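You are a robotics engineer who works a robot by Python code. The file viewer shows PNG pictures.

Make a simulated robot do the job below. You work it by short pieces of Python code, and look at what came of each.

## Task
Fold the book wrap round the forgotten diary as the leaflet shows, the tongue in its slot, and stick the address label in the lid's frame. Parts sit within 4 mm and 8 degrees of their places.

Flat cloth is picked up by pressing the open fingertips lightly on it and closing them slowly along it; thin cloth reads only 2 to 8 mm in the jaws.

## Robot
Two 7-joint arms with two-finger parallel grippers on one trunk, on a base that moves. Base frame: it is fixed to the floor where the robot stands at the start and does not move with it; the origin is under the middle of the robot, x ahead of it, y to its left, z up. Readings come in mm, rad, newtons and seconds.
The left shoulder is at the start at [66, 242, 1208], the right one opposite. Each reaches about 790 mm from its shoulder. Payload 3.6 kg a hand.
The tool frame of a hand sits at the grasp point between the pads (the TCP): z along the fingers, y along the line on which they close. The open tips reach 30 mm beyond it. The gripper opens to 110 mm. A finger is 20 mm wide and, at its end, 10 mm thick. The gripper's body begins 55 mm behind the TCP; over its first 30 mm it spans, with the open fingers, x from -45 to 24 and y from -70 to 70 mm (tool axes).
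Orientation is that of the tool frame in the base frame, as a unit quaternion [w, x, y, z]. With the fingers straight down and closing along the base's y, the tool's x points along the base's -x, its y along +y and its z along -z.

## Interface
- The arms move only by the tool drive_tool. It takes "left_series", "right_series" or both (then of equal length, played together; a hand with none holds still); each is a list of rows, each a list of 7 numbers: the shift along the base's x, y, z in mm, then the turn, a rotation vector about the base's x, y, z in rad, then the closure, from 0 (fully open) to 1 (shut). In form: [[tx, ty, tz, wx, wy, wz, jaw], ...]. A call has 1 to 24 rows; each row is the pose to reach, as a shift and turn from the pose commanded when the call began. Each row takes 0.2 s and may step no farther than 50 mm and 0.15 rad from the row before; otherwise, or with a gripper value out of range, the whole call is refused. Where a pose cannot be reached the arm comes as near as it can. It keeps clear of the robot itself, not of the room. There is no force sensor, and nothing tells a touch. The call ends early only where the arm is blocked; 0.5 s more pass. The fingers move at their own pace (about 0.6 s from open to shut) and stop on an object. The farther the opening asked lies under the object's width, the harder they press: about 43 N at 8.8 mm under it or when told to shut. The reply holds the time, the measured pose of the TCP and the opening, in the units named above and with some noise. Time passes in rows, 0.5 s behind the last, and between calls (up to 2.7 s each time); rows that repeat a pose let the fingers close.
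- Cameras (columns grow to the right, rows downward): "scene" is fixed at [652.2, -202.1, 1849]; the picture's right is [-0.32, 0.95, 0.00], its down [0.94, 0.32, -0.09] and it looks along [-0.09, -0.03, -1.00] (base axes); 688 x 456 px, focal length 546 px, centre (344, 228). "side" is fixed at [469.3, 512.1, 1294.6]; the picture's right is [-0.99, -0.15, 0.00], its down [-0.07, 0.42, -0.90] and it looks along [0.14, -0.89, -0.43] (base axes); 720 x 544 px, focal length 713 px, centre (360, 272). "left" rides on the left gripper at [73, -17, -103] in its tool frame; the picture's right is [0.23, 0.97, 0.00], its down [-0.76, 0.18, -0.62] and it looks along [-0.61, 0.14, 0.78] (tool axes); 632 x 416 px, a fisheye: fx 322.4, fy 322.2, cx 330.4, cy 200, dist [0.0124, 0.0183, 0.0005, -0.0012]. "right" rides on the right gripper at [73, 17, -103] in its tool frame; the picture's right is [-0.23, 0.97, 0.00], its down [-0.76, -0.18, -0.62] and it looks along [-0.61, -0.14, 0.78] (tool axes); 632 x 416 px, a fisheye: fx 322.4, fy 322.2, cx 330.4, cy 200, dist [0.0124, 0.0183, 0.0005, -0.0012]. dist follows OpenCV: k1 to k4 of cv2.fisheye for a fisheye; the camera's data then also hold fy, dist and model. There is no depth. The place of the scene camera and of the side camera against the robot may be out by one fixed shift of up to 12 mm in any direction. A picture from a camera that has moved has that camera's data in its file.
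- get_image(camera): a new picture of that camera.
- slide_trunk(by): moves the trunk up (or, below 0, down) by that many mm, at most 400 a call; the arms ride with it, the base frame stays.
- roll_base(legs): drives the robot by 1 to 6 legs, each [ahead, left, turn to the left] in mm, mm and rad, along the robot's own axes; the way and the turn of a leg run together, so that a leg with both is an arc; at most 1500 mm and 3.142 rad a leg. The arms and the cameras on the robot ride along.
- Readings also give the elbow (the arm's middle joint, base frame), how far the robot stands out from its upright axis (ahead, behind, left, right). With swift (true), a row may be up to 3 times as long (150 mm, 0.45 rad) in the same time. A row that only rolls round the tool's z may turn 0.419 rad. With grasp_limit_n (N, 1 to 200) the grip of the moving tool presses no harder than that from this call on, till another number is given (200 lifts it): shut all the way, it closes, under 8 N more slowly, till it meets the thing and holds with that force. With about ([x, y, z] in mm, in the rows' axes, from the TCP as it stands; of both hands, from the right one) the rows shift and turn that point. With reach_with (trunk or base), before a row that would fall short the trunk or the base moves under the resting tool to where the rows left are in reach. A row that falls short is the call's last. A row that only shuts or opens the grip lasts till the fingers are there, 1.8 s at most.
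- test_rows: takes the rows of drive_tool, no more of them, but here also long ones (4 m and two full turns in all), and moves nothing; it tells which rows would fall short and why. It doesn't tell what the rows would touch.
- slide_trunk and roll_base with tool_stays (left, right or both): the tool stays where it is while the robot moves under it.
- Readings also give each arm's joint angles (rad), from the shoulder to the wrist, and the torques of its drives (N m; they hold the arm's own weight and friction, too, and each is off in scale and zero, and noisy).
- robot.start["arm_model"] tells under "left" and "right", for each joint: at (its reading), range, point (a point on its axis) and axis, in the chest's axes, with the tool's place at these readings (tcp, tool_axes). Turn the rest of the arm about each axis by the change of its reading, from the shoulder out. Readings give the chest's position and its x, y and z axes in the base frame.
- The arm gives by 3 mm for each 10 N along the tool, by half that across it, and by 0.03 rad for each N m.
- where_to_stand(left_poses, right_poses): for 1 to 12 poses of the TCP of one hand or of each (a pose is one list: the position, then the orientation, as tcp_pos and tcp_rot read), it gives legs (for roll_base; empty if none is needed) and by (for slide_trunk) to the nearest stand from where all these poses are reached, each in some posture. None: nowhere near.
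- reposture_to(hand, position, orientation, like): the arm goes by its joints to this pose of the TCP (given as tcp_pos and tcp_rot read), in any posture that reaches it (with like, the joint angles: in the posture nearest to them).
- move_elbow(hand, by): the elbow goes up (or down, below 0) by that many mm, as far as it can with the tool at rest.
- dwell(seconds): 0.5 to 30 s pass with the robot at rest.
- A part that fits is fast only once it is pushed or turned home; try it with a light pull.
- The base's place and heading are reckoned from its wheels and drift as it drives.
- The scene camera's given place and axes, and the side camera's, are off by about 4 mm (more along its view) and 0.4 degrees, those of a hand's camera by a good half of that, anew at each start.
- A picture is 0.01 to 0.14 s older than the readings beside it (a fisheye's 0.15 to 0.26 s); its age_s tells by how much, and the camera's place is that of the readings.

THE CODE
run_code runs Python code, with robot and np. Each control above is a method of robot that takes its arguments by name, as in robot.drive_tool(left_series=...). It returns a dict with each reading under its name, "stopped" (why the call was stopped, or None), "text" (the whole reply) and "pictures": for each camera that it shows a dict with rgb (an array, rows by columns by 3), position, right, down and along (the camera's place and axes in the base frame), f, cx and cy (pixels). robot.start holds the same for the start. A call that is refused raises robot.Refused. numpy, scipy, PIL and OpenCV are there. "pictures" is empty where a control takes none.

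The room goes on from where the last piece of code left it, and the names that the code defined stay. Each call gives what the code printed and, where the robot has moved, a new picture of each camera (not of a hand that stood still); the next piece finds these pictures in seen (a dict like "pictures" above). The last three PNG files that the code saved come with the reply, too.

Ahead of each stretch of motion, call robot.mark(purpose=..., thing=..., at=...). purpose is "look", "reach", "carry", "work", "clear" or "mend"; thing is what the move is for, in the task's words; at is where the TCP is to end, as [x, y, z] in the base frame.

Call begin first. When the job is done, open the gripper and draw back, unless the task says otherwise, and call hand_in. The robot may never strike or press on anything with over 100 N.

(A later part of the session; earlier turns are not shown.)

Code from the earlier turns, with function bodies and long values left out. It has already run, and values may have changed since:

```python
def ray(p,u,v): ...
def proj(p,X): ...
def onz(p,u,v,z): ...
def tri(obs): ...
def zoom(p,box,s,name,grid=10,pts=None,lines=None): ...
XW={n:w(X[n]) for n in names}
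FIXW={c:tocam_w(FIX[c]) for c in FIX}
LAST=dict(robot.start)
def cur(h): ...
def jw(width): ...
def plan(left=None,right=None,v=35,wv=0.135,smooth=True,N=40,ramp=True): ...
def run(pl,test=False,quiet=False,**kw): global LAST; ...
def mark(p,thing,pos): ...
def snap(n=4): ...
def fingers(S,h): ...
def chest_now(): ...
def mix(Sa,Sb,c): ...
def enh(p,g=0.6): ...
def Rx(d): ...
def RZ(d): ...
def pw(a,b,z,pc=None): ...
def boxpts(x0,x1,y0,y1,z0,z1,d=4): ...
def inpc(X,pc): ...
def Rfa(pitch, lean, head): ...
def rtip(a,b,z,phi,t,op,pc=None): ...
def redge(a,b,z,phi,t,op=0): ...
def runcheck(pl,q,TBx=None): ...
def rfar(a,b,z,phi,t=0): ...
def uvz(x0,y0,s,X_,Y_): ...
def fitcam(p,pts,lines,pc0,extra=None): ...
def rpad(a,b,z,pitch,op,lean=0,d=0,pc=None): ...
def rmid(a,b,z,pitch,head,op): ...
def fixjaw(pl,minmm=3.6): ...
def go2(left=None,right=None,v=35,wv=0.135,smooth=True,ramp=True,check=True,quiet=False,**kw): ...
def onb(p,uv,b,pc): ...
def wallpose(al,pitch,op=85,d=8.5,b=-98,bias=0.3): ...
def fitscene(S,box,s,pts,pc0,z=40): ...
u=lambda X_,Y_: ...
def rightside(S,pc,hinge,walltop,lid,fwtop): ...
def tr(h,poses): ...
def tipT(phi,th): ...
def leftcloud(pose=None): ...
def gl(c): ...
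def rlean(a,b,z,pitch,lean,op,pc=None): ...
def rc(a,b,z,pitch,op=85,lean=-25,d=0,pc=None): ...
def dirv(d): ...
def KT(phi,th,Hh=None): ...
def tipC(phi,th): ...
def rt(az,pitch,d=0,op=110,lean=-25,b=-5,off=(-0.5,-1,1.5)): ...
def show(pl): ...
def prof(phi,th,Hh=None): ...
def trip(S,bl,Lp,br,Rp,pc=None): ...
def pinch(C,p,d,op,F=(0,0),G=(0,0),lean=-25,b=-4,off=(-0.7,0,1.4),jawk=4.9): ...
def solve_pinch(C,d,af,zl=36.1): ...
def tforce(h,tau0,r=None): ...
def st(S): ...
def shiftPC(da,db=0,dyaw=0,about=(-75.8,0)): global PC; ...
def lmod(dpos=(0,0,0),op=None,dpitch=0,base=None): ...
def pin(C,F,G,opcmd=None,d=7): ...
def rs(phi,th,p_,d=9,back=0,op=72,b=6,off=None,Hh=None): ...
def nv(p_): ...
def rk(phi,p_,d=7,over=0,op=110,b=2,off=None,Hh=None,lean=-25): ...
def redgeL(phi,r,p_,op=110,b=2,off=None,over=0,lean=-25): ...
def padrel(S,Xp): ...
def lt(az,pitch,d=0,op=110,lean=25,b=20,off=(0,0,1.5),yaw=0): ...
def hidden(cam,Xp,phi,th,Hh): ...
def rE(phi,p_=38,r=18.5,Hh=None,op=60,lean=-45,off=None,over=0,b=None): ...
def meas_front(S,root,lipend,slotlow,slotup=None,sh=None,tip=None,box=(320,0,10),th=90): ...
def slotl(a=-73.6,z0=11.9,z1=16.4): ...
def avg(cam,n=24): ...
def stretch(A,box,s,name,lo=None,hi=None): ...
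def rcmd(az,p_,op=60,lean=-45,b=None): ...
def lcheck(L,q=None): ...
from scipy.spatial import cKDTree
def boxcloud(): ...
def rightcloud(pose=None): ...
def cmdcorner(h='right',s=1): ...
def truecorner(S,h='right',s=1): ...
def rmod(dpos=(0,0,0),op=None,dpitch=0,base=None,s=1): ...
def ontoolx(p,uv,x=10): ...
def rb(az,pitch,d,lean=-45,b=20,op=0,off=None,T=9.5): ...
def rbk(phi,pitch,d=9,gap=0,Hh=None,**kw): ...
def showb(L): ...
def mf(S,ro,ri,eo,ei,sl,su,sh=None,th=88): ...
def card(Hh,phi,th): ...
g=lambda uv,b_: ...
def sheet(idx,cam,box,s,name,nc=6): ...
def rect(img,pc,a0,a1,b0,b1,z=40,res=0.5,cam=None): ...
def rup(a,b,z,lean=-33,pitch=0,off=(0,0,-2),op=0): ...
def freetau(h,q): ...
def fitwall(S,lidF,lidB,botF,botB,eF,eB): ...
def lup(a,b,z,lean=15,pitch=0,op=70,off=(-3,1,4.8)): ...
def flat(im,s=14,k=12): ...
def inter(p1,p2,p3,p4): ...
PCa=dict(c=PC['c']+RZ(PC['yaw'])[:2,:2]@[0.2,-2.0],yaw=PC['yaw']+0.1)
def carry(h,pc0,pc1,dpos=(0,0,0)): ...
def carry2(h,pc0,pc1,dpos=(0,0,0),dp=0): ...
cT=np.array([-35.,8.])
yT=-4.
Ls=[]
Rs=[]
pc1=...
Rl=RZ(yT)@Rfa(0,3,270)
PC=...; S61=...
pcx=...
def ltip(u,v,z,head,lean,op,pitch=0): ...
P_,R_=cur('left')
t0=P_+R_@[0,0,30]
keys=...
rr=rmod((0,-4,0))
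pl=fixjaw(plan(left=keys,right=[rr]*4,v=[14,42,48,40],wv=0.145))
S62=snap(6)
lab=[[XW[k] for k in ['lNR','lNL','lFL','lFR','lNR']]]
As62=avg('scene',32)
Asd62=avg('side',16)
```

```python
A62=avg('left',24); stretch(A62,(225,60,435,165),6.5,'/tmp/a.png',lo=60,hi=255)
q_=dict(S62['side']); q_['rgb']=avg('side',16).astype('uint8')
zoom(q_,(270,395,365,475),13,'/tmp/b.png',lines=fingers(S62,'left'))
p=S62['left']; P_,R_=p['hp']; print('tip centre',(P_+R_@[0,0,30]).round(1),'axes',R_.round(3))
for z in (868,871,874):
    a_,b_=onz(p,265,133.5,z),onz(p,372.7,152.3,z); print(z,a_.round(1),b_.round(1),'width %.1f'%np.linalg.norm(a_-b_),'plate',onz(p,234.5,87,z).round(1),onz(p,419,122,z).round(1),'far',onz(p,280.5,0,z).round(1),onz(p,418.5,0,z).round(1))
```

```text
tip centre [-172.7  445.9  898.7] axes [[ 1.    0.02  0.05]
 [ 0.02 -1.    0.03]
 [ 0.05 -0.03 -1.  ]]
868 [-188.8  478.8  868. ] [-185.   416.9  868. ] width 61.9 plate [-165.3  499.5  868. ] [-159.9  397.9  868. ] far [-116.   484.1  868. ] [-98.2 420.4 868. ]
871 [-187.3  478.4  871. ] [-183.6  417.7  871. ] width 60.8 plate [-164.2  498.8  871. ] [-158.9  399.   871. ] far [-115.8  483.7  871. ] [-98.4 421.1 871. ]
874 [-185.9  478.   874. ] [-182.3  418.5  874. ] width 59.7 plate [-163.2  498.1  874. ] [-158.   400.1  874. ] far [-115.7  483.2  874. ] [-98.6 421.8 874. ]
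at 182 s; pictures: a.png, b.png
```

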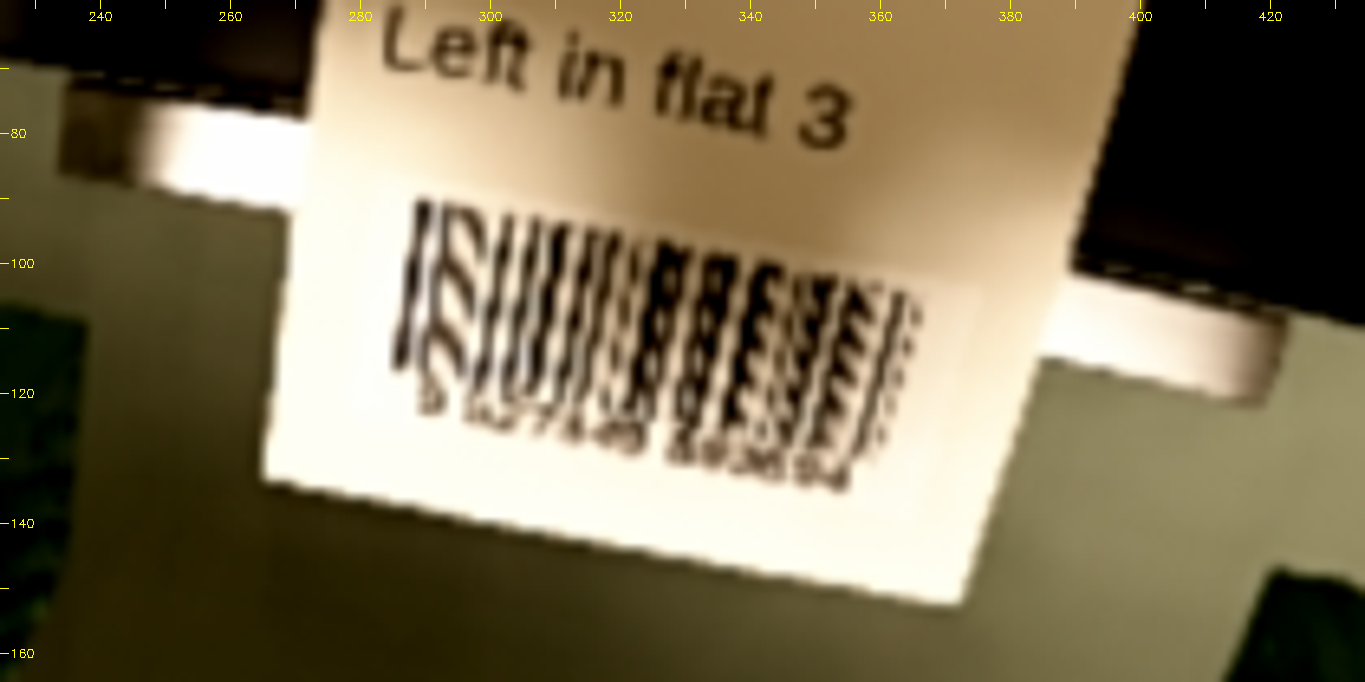

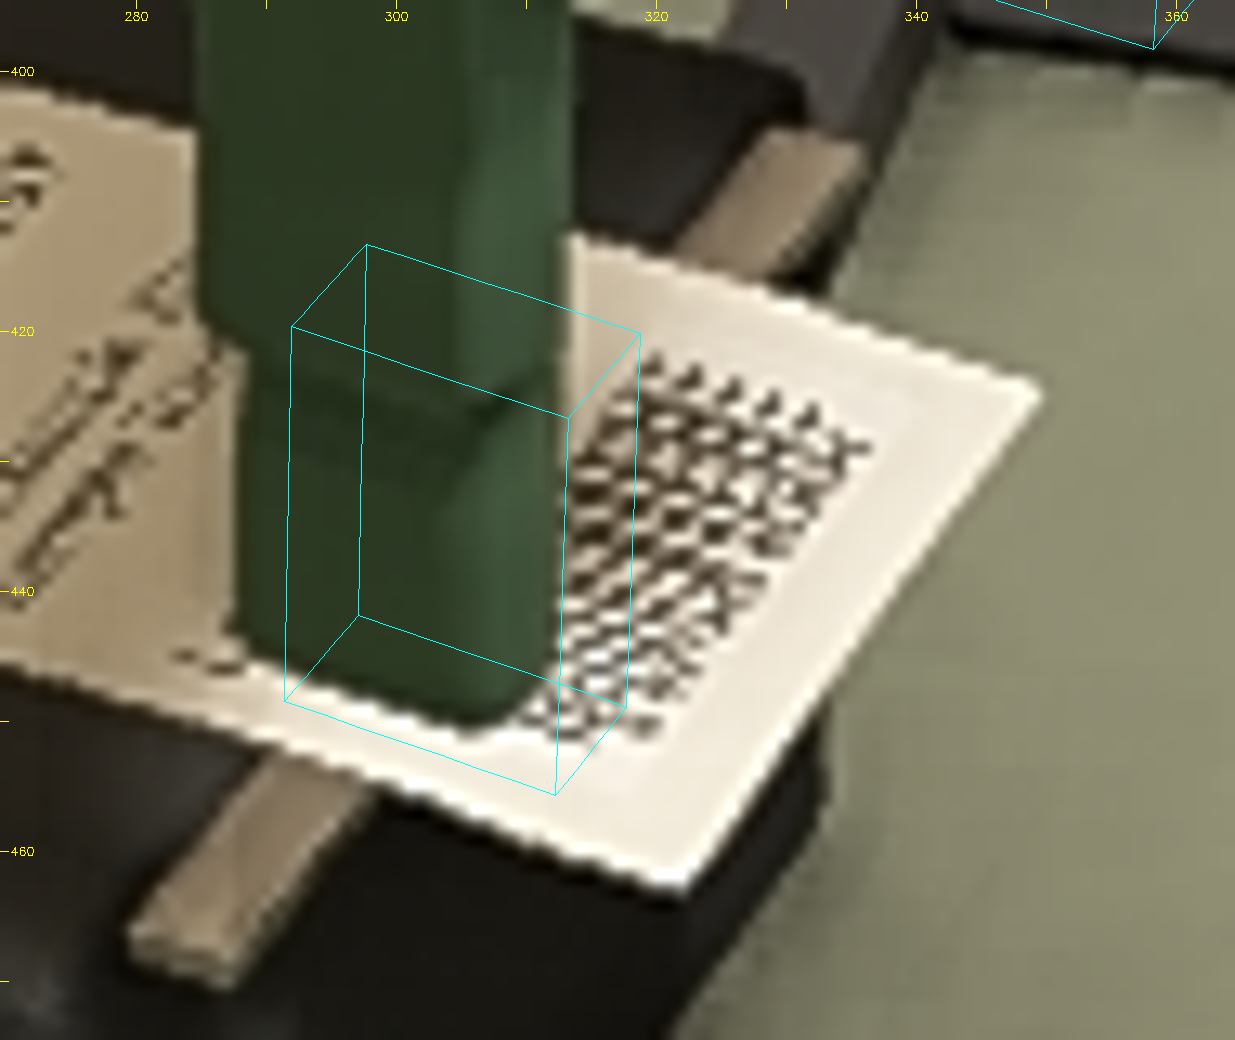

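```python
def lto(tip,Rt,op,S):
    """command that brings the true tip centre and orientation to the given ones, keeping the present true-minus-commanded offsets"""
    Pm,Rm=S['left']['hp']; Pc,Rc=cur('left'); dR=Rm@Rc.T; dP=(Pm+Rm@[0,0,30])-(Pc+Rc@[0,0,30]); R2=dR.T@Rt
    return (np.array(tip,float)-dP-R2@[0,0,30],R2,jw(op))
Rg=RZ(93.3)@Rfa(0,2.5,270)
k1=lto((-174.8,448.8,882),Rg,76,S62); k2=lto((-174.6,448.8,868),Rg,71,S62)
mark('reach','address label',k2[0])
go2(left=[k1,k2],v=[11,8],wv=0.05)
S63=snap(6); p=S63['left']; P_,R_=p['hp']; print('tip centre',(P_+R_@[0,0,30]).round(1),'axes',R_.round(3))
A63=avg('left',24); zoom(enh(S63['left'],0.8),(190,0,470,220),5,'/tmp/a.png')
q_=dict(S63['side']); q_['rgb']=avg('side',16).astype('uint8')
zoom(q_,(265,400,370,490),12,'/tmp/b.png')
```

```text
test 5 rows: every row is in reach
NOTE ["left joints allow a turn about the tool's z of: [4.014, -2.094]"]
t 183.7 stopped None base [139.0, -77.9, -0.65] chest [176.6, -104.1, 1209.6] out [665.0, 305.0, 611.0, 388.0]
left tcp [-175.73  448.81  898.2 ] meas-cmd [-0.43  1.28  5.91] rot(mrad) [ 23.4    5.02 -15.99] w 71.4 elbow [-255.  718. 1162.]
    q [1.004, 1.407, -1.347, 2.414, -2.517, 1.606, 0.991] tau [5.45, 5.84, 5.96, 3.19, -0.09, -0.12, -0.02]
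right tcp [ -57.08 -101.18  854.3 ] meas-cmd [-0.92  1.87 -0.64] rot(mrad) [ 0.65  2.74 -3.28] w 0.1 elbow [-348. -167. 1129.]
    q [1.45, 0.34, -1.696, 0.965, 1.923, -1.351, -0.846] tau [24.32, -0.97, 8.27, 0.36, 0.56, 0.34, 0.01]
tip centre [-174.9  448.9  867.8] axes [[ 1.    0.06  0.04]
 [ 0.06 -1.    0.  ]
 [ 0.04  0.   -1.  ]]
at 184 s; pictures: scene, left, side, a.png, b.png
```

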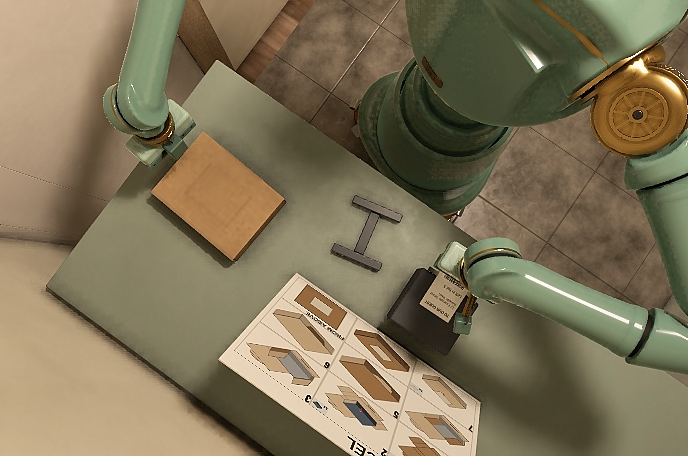

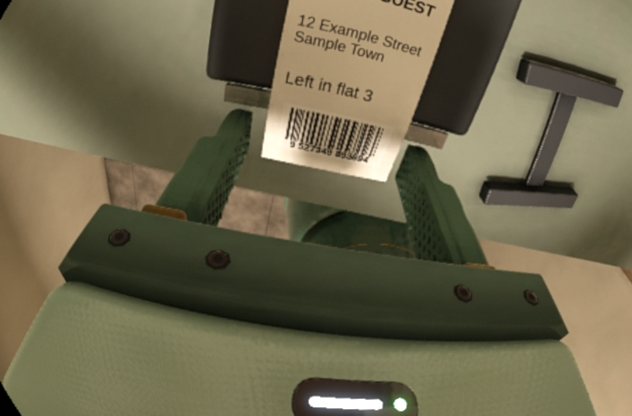

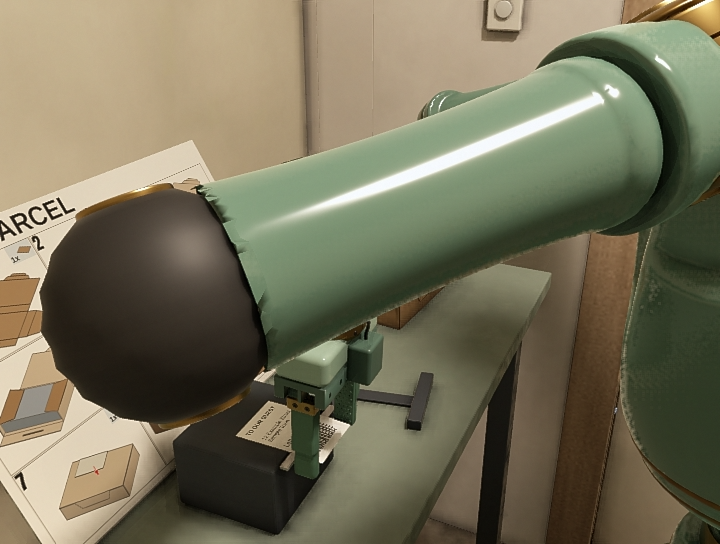

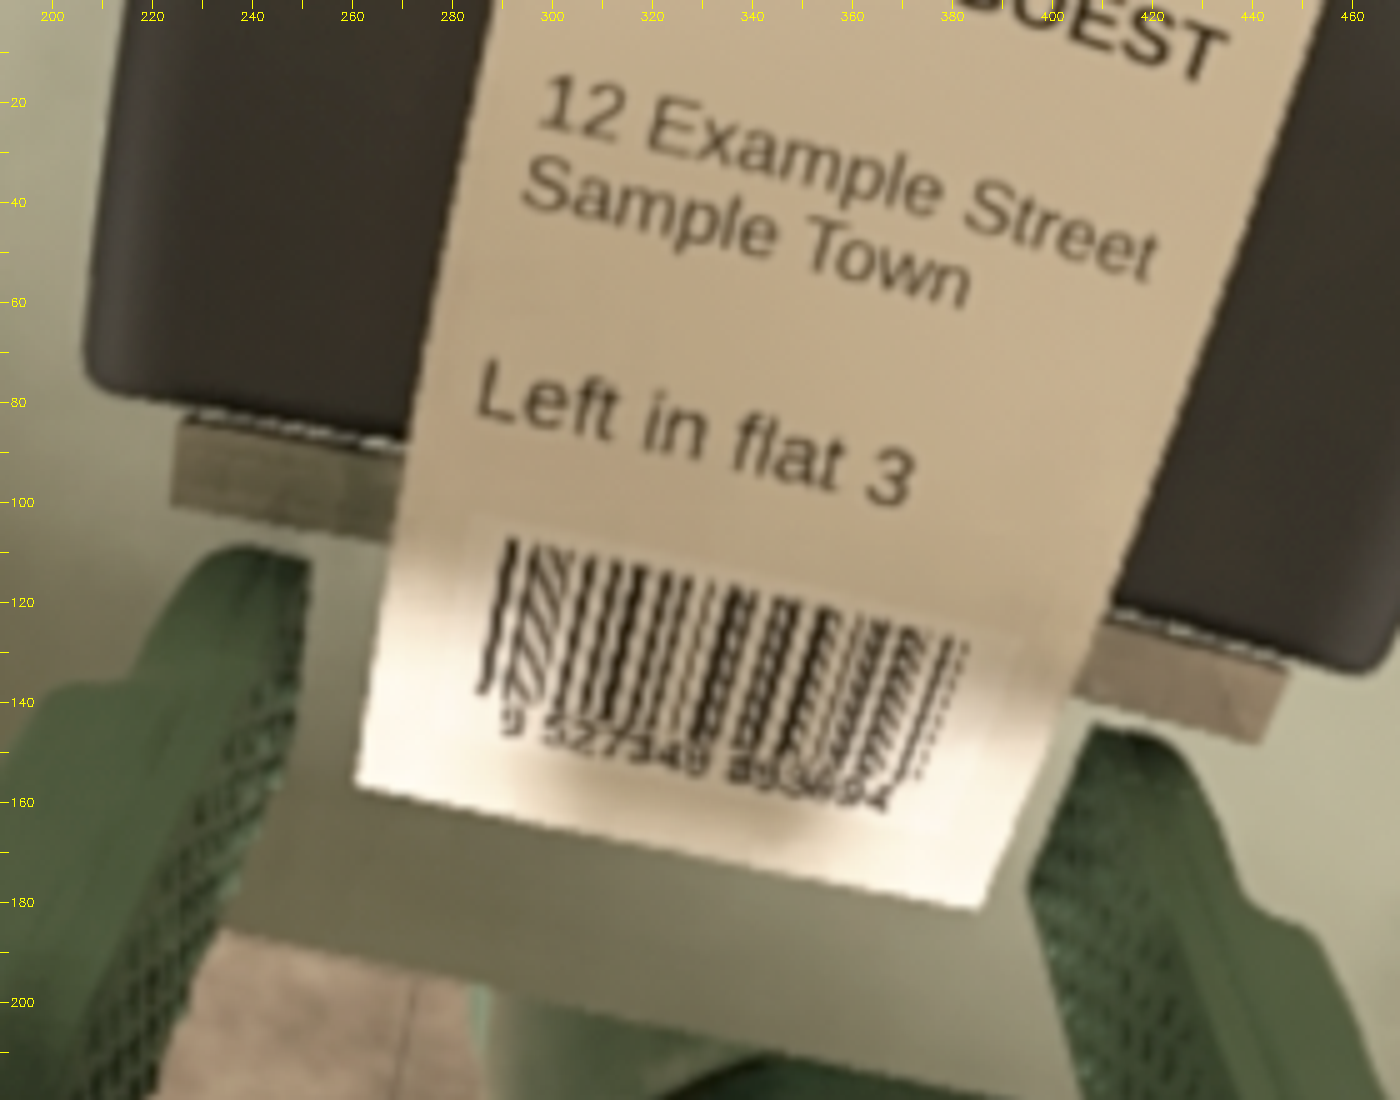

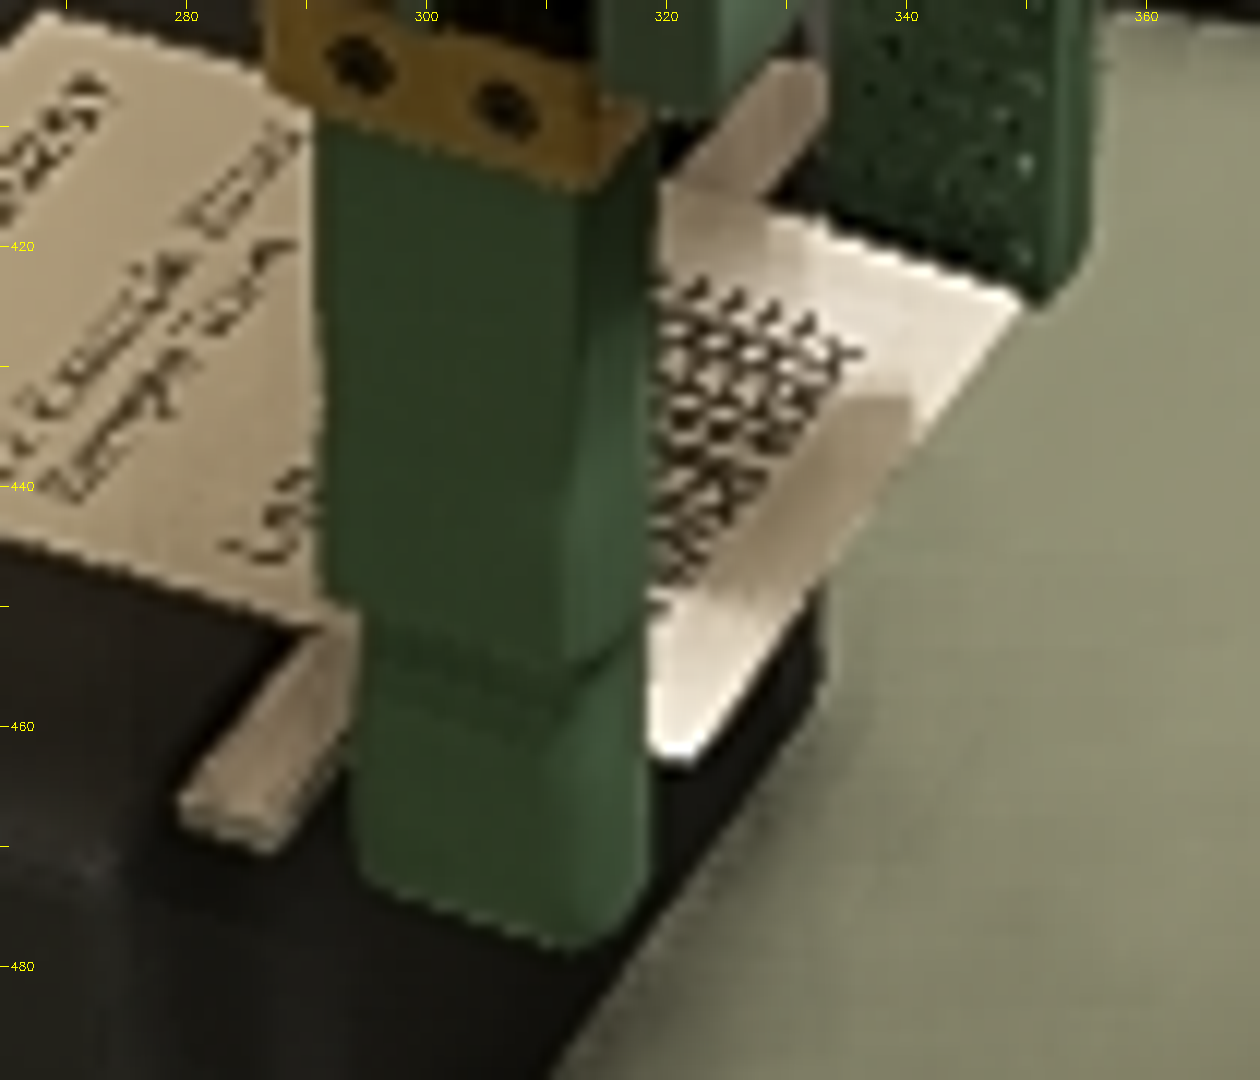

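```python
p=S63['left']; P_,R_=p['hp']
tl=lambda X:(np.array(X)-P_)@R_
for z in (870.5,872,873.5):
    X=[onz(p,*uv,z) for uv in [(260.3,157),(385.5,181.8),(268,105),(403.5,138.5),(287.5,0),(453.5,0)]]
    print(z,[tl(x).round(1).tolist() for x in X],'w %.1f'%np.linalg.norm(X[0]-X[1]))
print(proj(p,[P_+R_@[x,y*p['wd']/2,30] for x in (10,-10) for y in (1,-1)]).round(1))
print(tri([S62['left'],S63['left']],[(265,133.5),(260.3,157)]) if False else '')
def tri2(pa,ua,pb,ub):
    da,db=ray(pa,*ua),ray(pb,*ub); t=np.linalg.lstsq(np.stack([da,-db],1),pb['position']-pa['position'],rcond=None)[0]; return ((pa['position']+t[0]*da+pb['position']+t[1]*db)/2).round(1)
print(tri2(S62['left'],(265,133.5),S63['left'],(260.3,157)),tri2(S62['left'],(372.7,152.3),S63['left'],(385.5,181.8)))
```

```text
870.5 [[-11.0, -29.4, 26.8], [-11.5, 31.5, 26.8], [14.9, -29.3, 27.9], [12.7, 32.2, 27.9], [59.4, -29.0, 29.8], [76.8, 32.8, 30.6]] w 60.9
872 [[-10.1, -29.2, 25.3], [-10.5, 31.0, 25.4], [15.5, -29.1, 26.4], [13.4, 31.7, 26.4], [59.6, -28.9, 28.3], [76.7, 32.3, 29.1]] w 60.2
873.5 [[-9.2, -29.1, 23.8], [-9.6, 30.4, 23.9], [16.2, -28.9, 24.9], [14.0, 31.1, 24.9], [59.7, -28.7, 26.8], [76.7, 31.7, 27.6]] w 59.5
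[[407.6 143. ]
 [253.1 110.8]
 [393.5 177.4]
 [248.8 149.3]]

[-185.2  477.6  875. ] [-180.8  419.4  877.3]
at 184 s; pictures: none, as the robot has not moved
```

```python
Pc,Rc=cur('left'); Pn=Pc+Rc@[0,1.0,0]
mark('reach','address label',Pn)
run(dict(left=[(Pn,Rc,jw(64)),(Pn,Rc,jw(57))]))
S64=snap(6); p=S64['left']; P_,R_=p['hp']; print('tip centre',(P_+R_@[0,0,30]).round(1))
zoom(enh(S64['left'],0.8),(190,0,470,220),5,'/tmp/a.png')
q_=dict(S64['side']); q_['rgb']=avg('side',16).astype('uint8')
zoom(q_,(225,390,370,490),9,'/tmp/b.png')
```

```text
NOTE ["left joints allow a turn about the tool's z of: [4.014, -2.094]"]
t 184.4 stopped None base [139.0, -77.9, -0.65] chest [176.5, -104.1, 1209.6] out [665.0, 305.0, 610.0, 388.0]
left tcp [-178.    448.03  897.7 ] meas-cmd [-2.77  1.5   5.39] rot(mrad) [ 24.61   9.33 -14.02] w 59.9 elbow [-257.  718. 1161.]
    q [1.004, 1.401, -1.349, 2.417, -2.52, 1.613, 0.995] tau [6.41, 5.24, 6.24, 2.13, 0.03, -0.15, -0.05]
right tcp [ -57.08 -101.18  854.3 ] meas-cmd [-0.92  1.87 -0.64] rot(mrad) [ 0.65  2.74 -3.28] w 0.1 elbow [-348. -167. 1129.]
    q [1.45, 0.34, -1.696, 0.965, 1.923, -1.351, -0.846] tau [24.44, -0.71, 8.24, 0.37, 0.55, 0.37, 0.05]
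tip centre [-176.6  448.2  868.3]
at 184 s; pictures: scene, left, side, a.png, b.png
```

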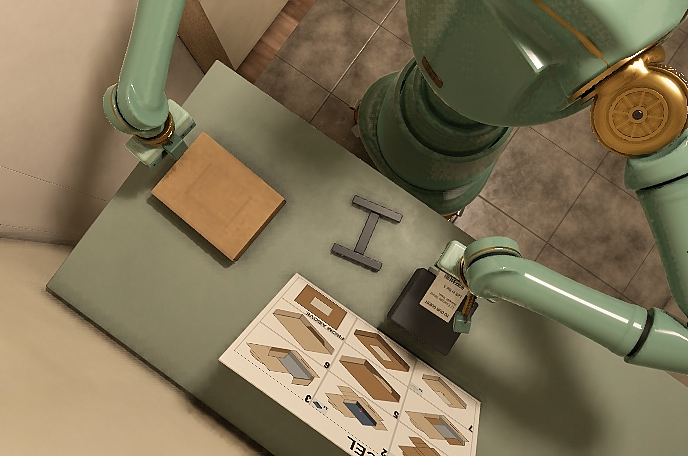

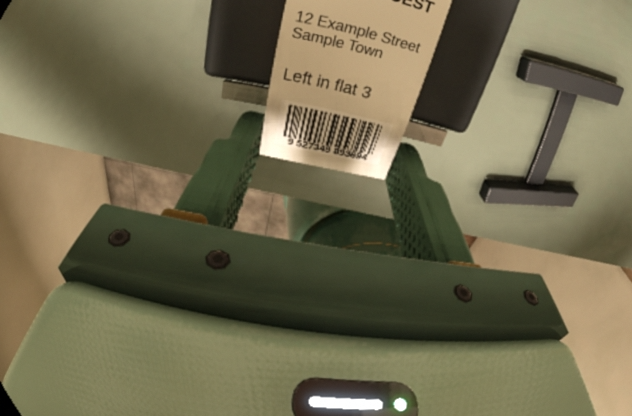

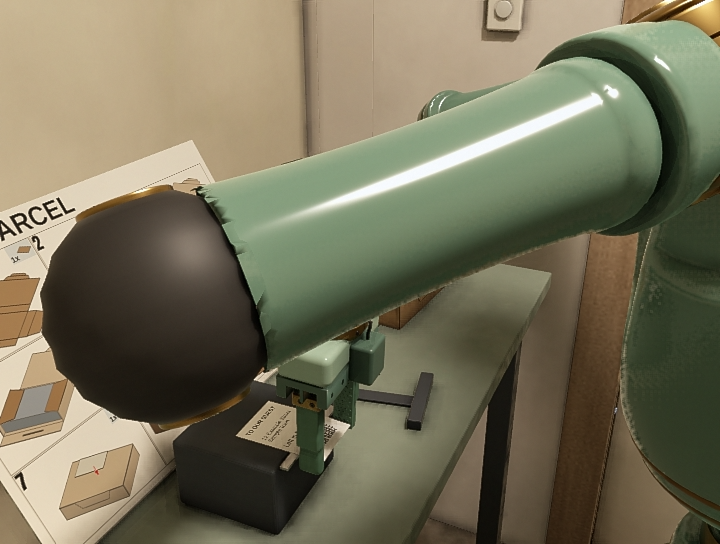

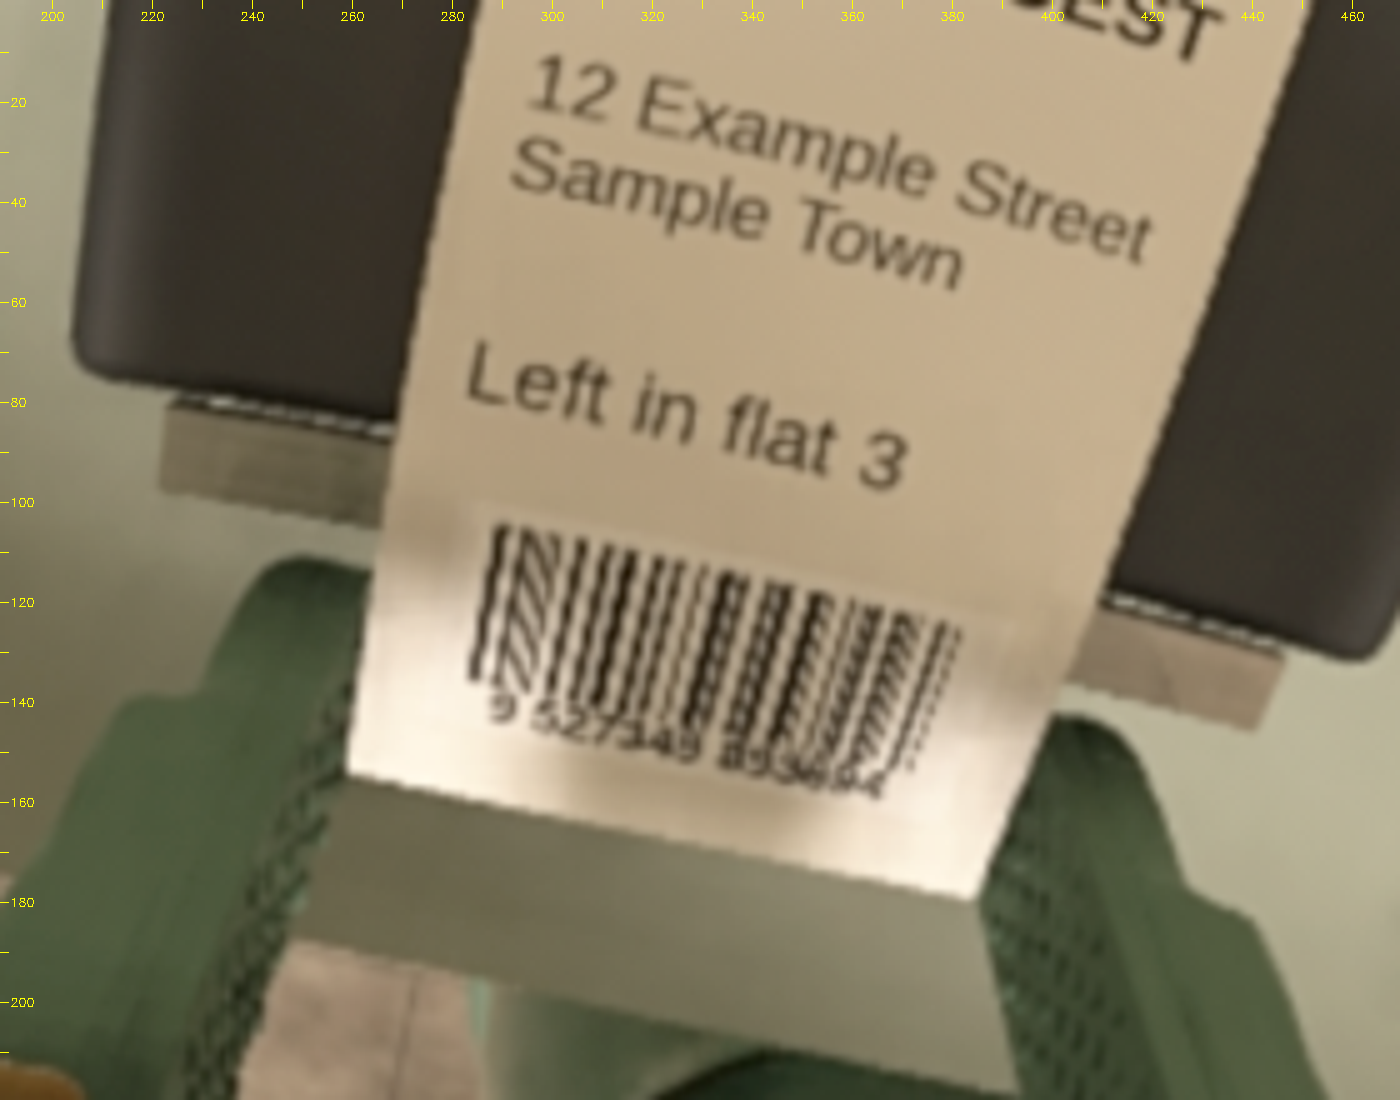

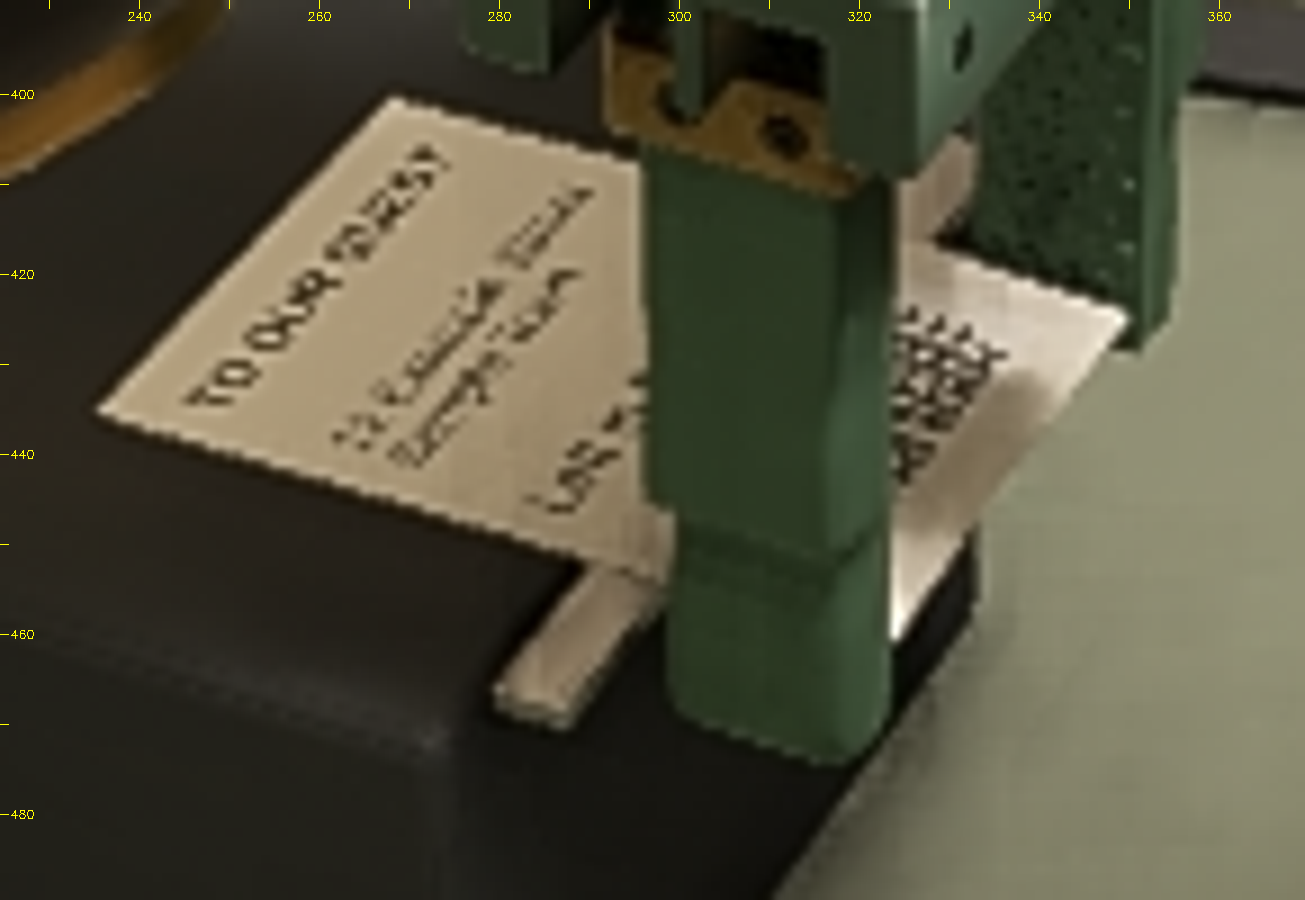

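```python
Pc,Rc=cur('left'); ex=RZ(3.3)@[1,0,0]
k1=(Pc-6*ex+[0,0,1.5],Rc,jw(57)); k2=(Pc-9*ex+[0,0,8],Rc,jw(57))
mark('carry','address label',k2[0])
go2(left=[k1,k2],v=4,wv=0.05,ramp=False)
S65=snap(6); p=S65['left']; P_,R_=p['hp']; print('tip centre',(P_+R_@[0,0,30]).round(1))
zoom(mix(S64,S65,'left'),(190,0,470,220),5,'/tmp/a.png')
q_=dict(S65['side']); q_['rgb']=avg('side',16).astype('uint8')
zoom(q_,(225,380,380,490),9,'/tmp/b.png')
```

```text
test 4 rows: every row is in reach
NOTE ["left joints allow a turn about the tool's z of: [4.014, -2.094]"]
t 185.6 stopped None base [139.0, -77.9, -0.65] chest [176.4, -104.1, 1209.6] out [665.0, 305.0, 611.0, 388.0]
left tcp [-185.97  448.16  906.  ] meas-cmd [-1.76  2.15  5.69] rot(mrad) [ 23.4    5.02 -15.99] w 57.4 elbow [-258.  722. 1161.]
    q [1.007, 1.415, -1.34, 2.457, -2.522, 1.63, 1.009] tau [6.05, 4.95, 5.74, 2.33, 0.06, -0.06, -0.07]
right tcp [ -57.2  -101.11  854.3 ] meas-cmd [-1.04  1.94 -0.64] rot(mrad) [ 0.65  2.74 -3.28] w 0.1 elbow [-348. -167. 1129.]
    q [1.45, 0.34, -1.696, 0.965, 1.923, -1.351, -0.846] tau [24.53, -0.96, 8.32, 0.7, 0.54, 0.4, 0.04]
tip centre [-184.   448.1  875.4]
at 187 s; pictures: scene, left, side, a.png, b.png
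```

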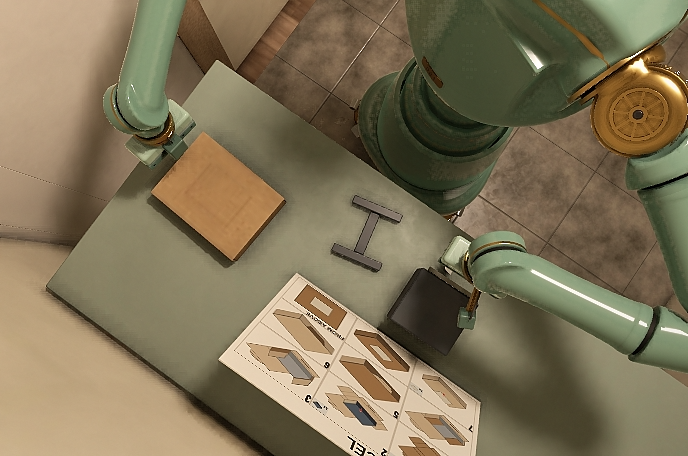

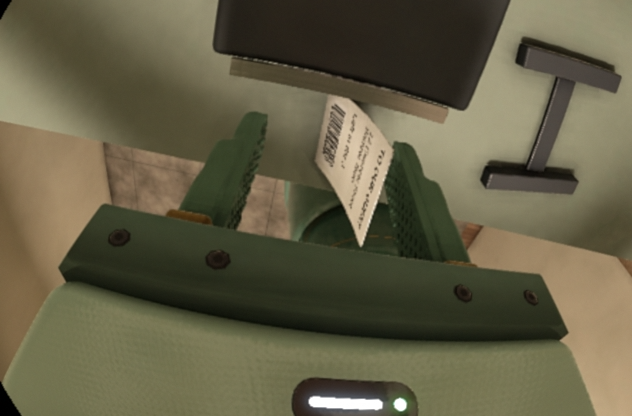

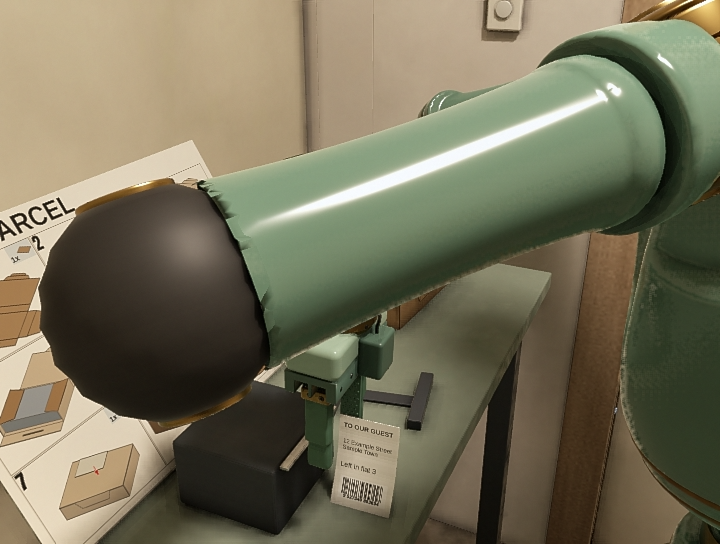

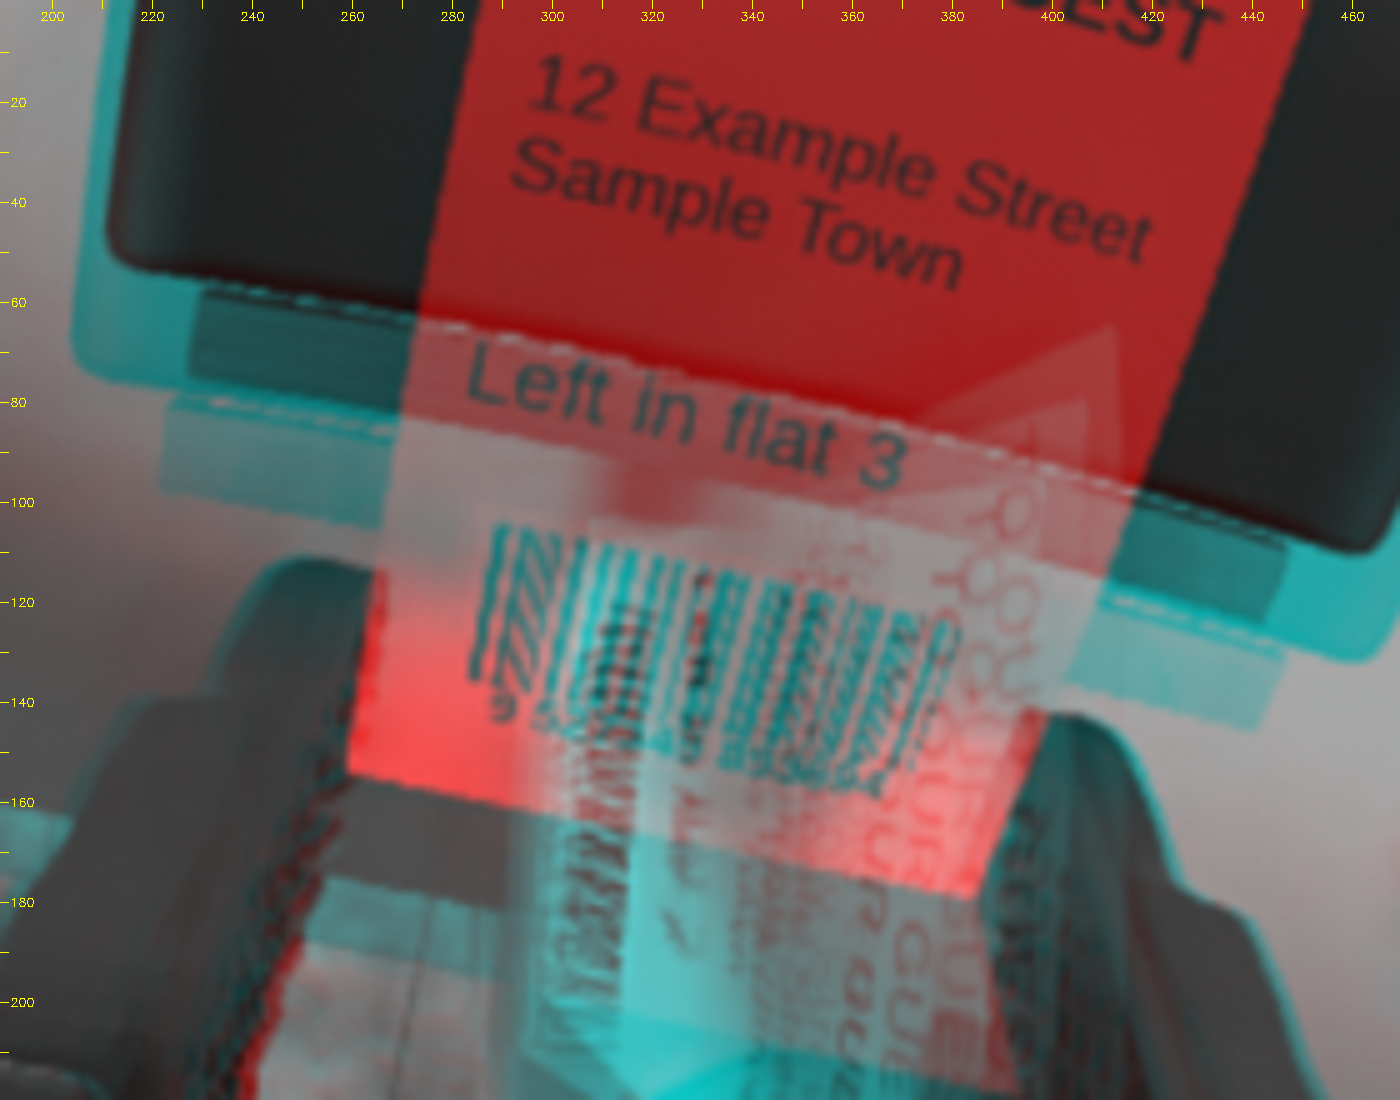

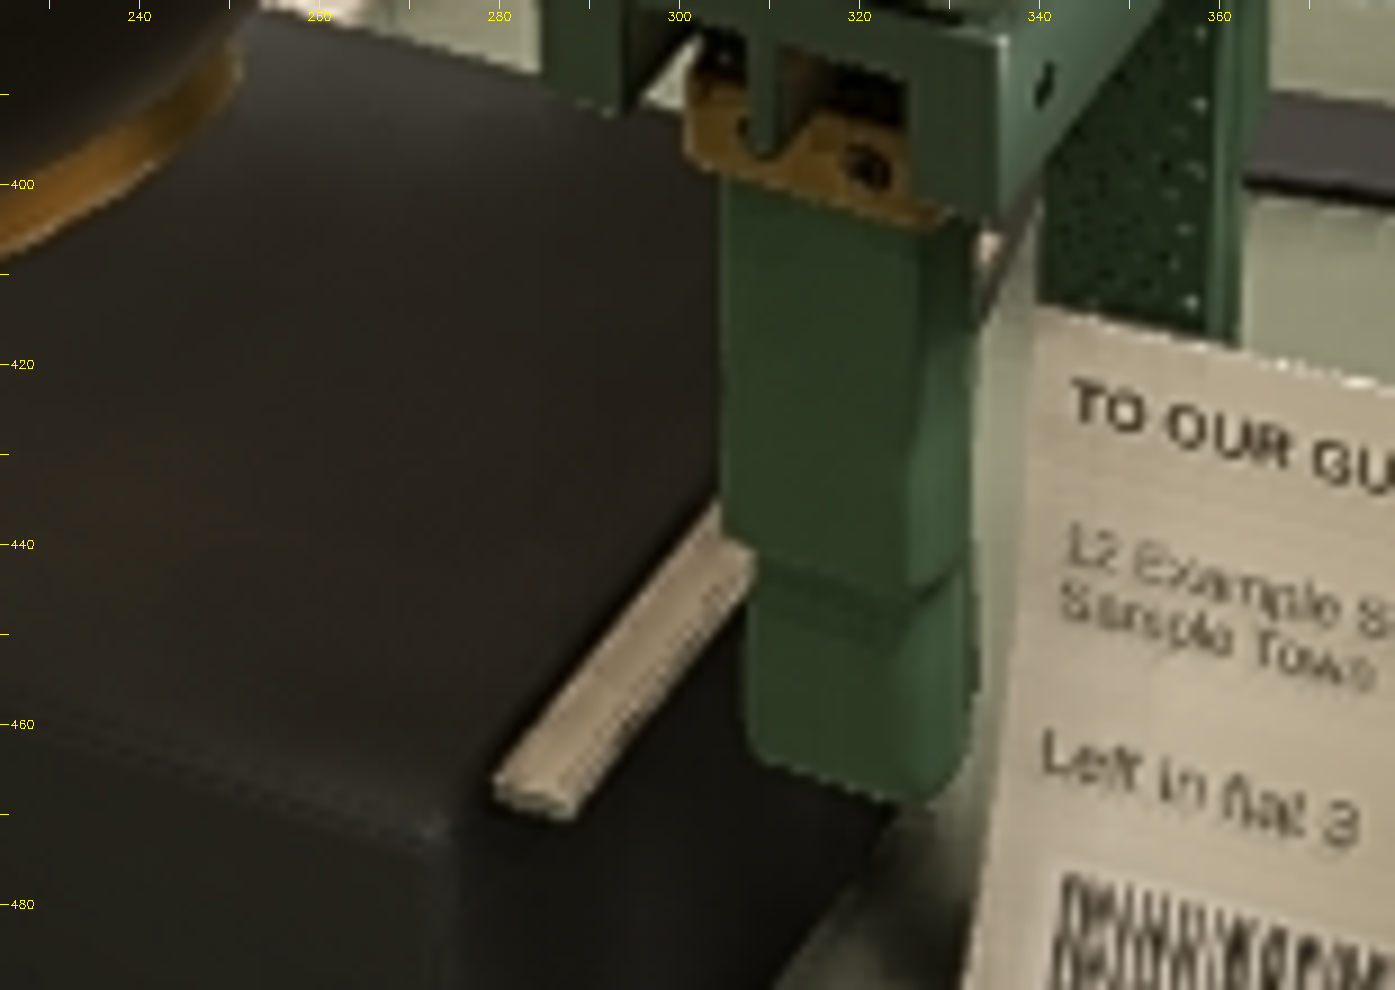

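```python
S66=snap(3)
zoom(S66['side'],(290,390,420,530),8,'/tmp/a.png')
zoom(enh(S66['left'],0.8),(230,70,440,260),6,'/tmp/b.png')
print('change since the last picture',np.abs(S66['side']['rgb'][400:530,320:410].astype(float)-seen['side']['rgb'][400:530,320:410]).mean())
p=S66['left']; P_,R_=p['hp']; print('tip centre',(P_+R_@[0,0,30]).round(1),p['wd'])
print('bottom by side',onz(S66['side'],332,502,802).round(1),onz(S66['side'],389,517,802).round(1),'by left',onz(p,329,95,799.5).round(1),onz(p,315,161,799.5).round(1))
```

```text
change since the last picture 0.6639031339031339
tip centre [-184.4  448.1  875.9] 57.4
bottom by side [-174.3  446.8  802. ] [-231.6  441.3  802. ] by left [-184.4  447.   799.5] [-236.3  442.9  799.5]
at 187 s; pictures: a.png, b.png
```

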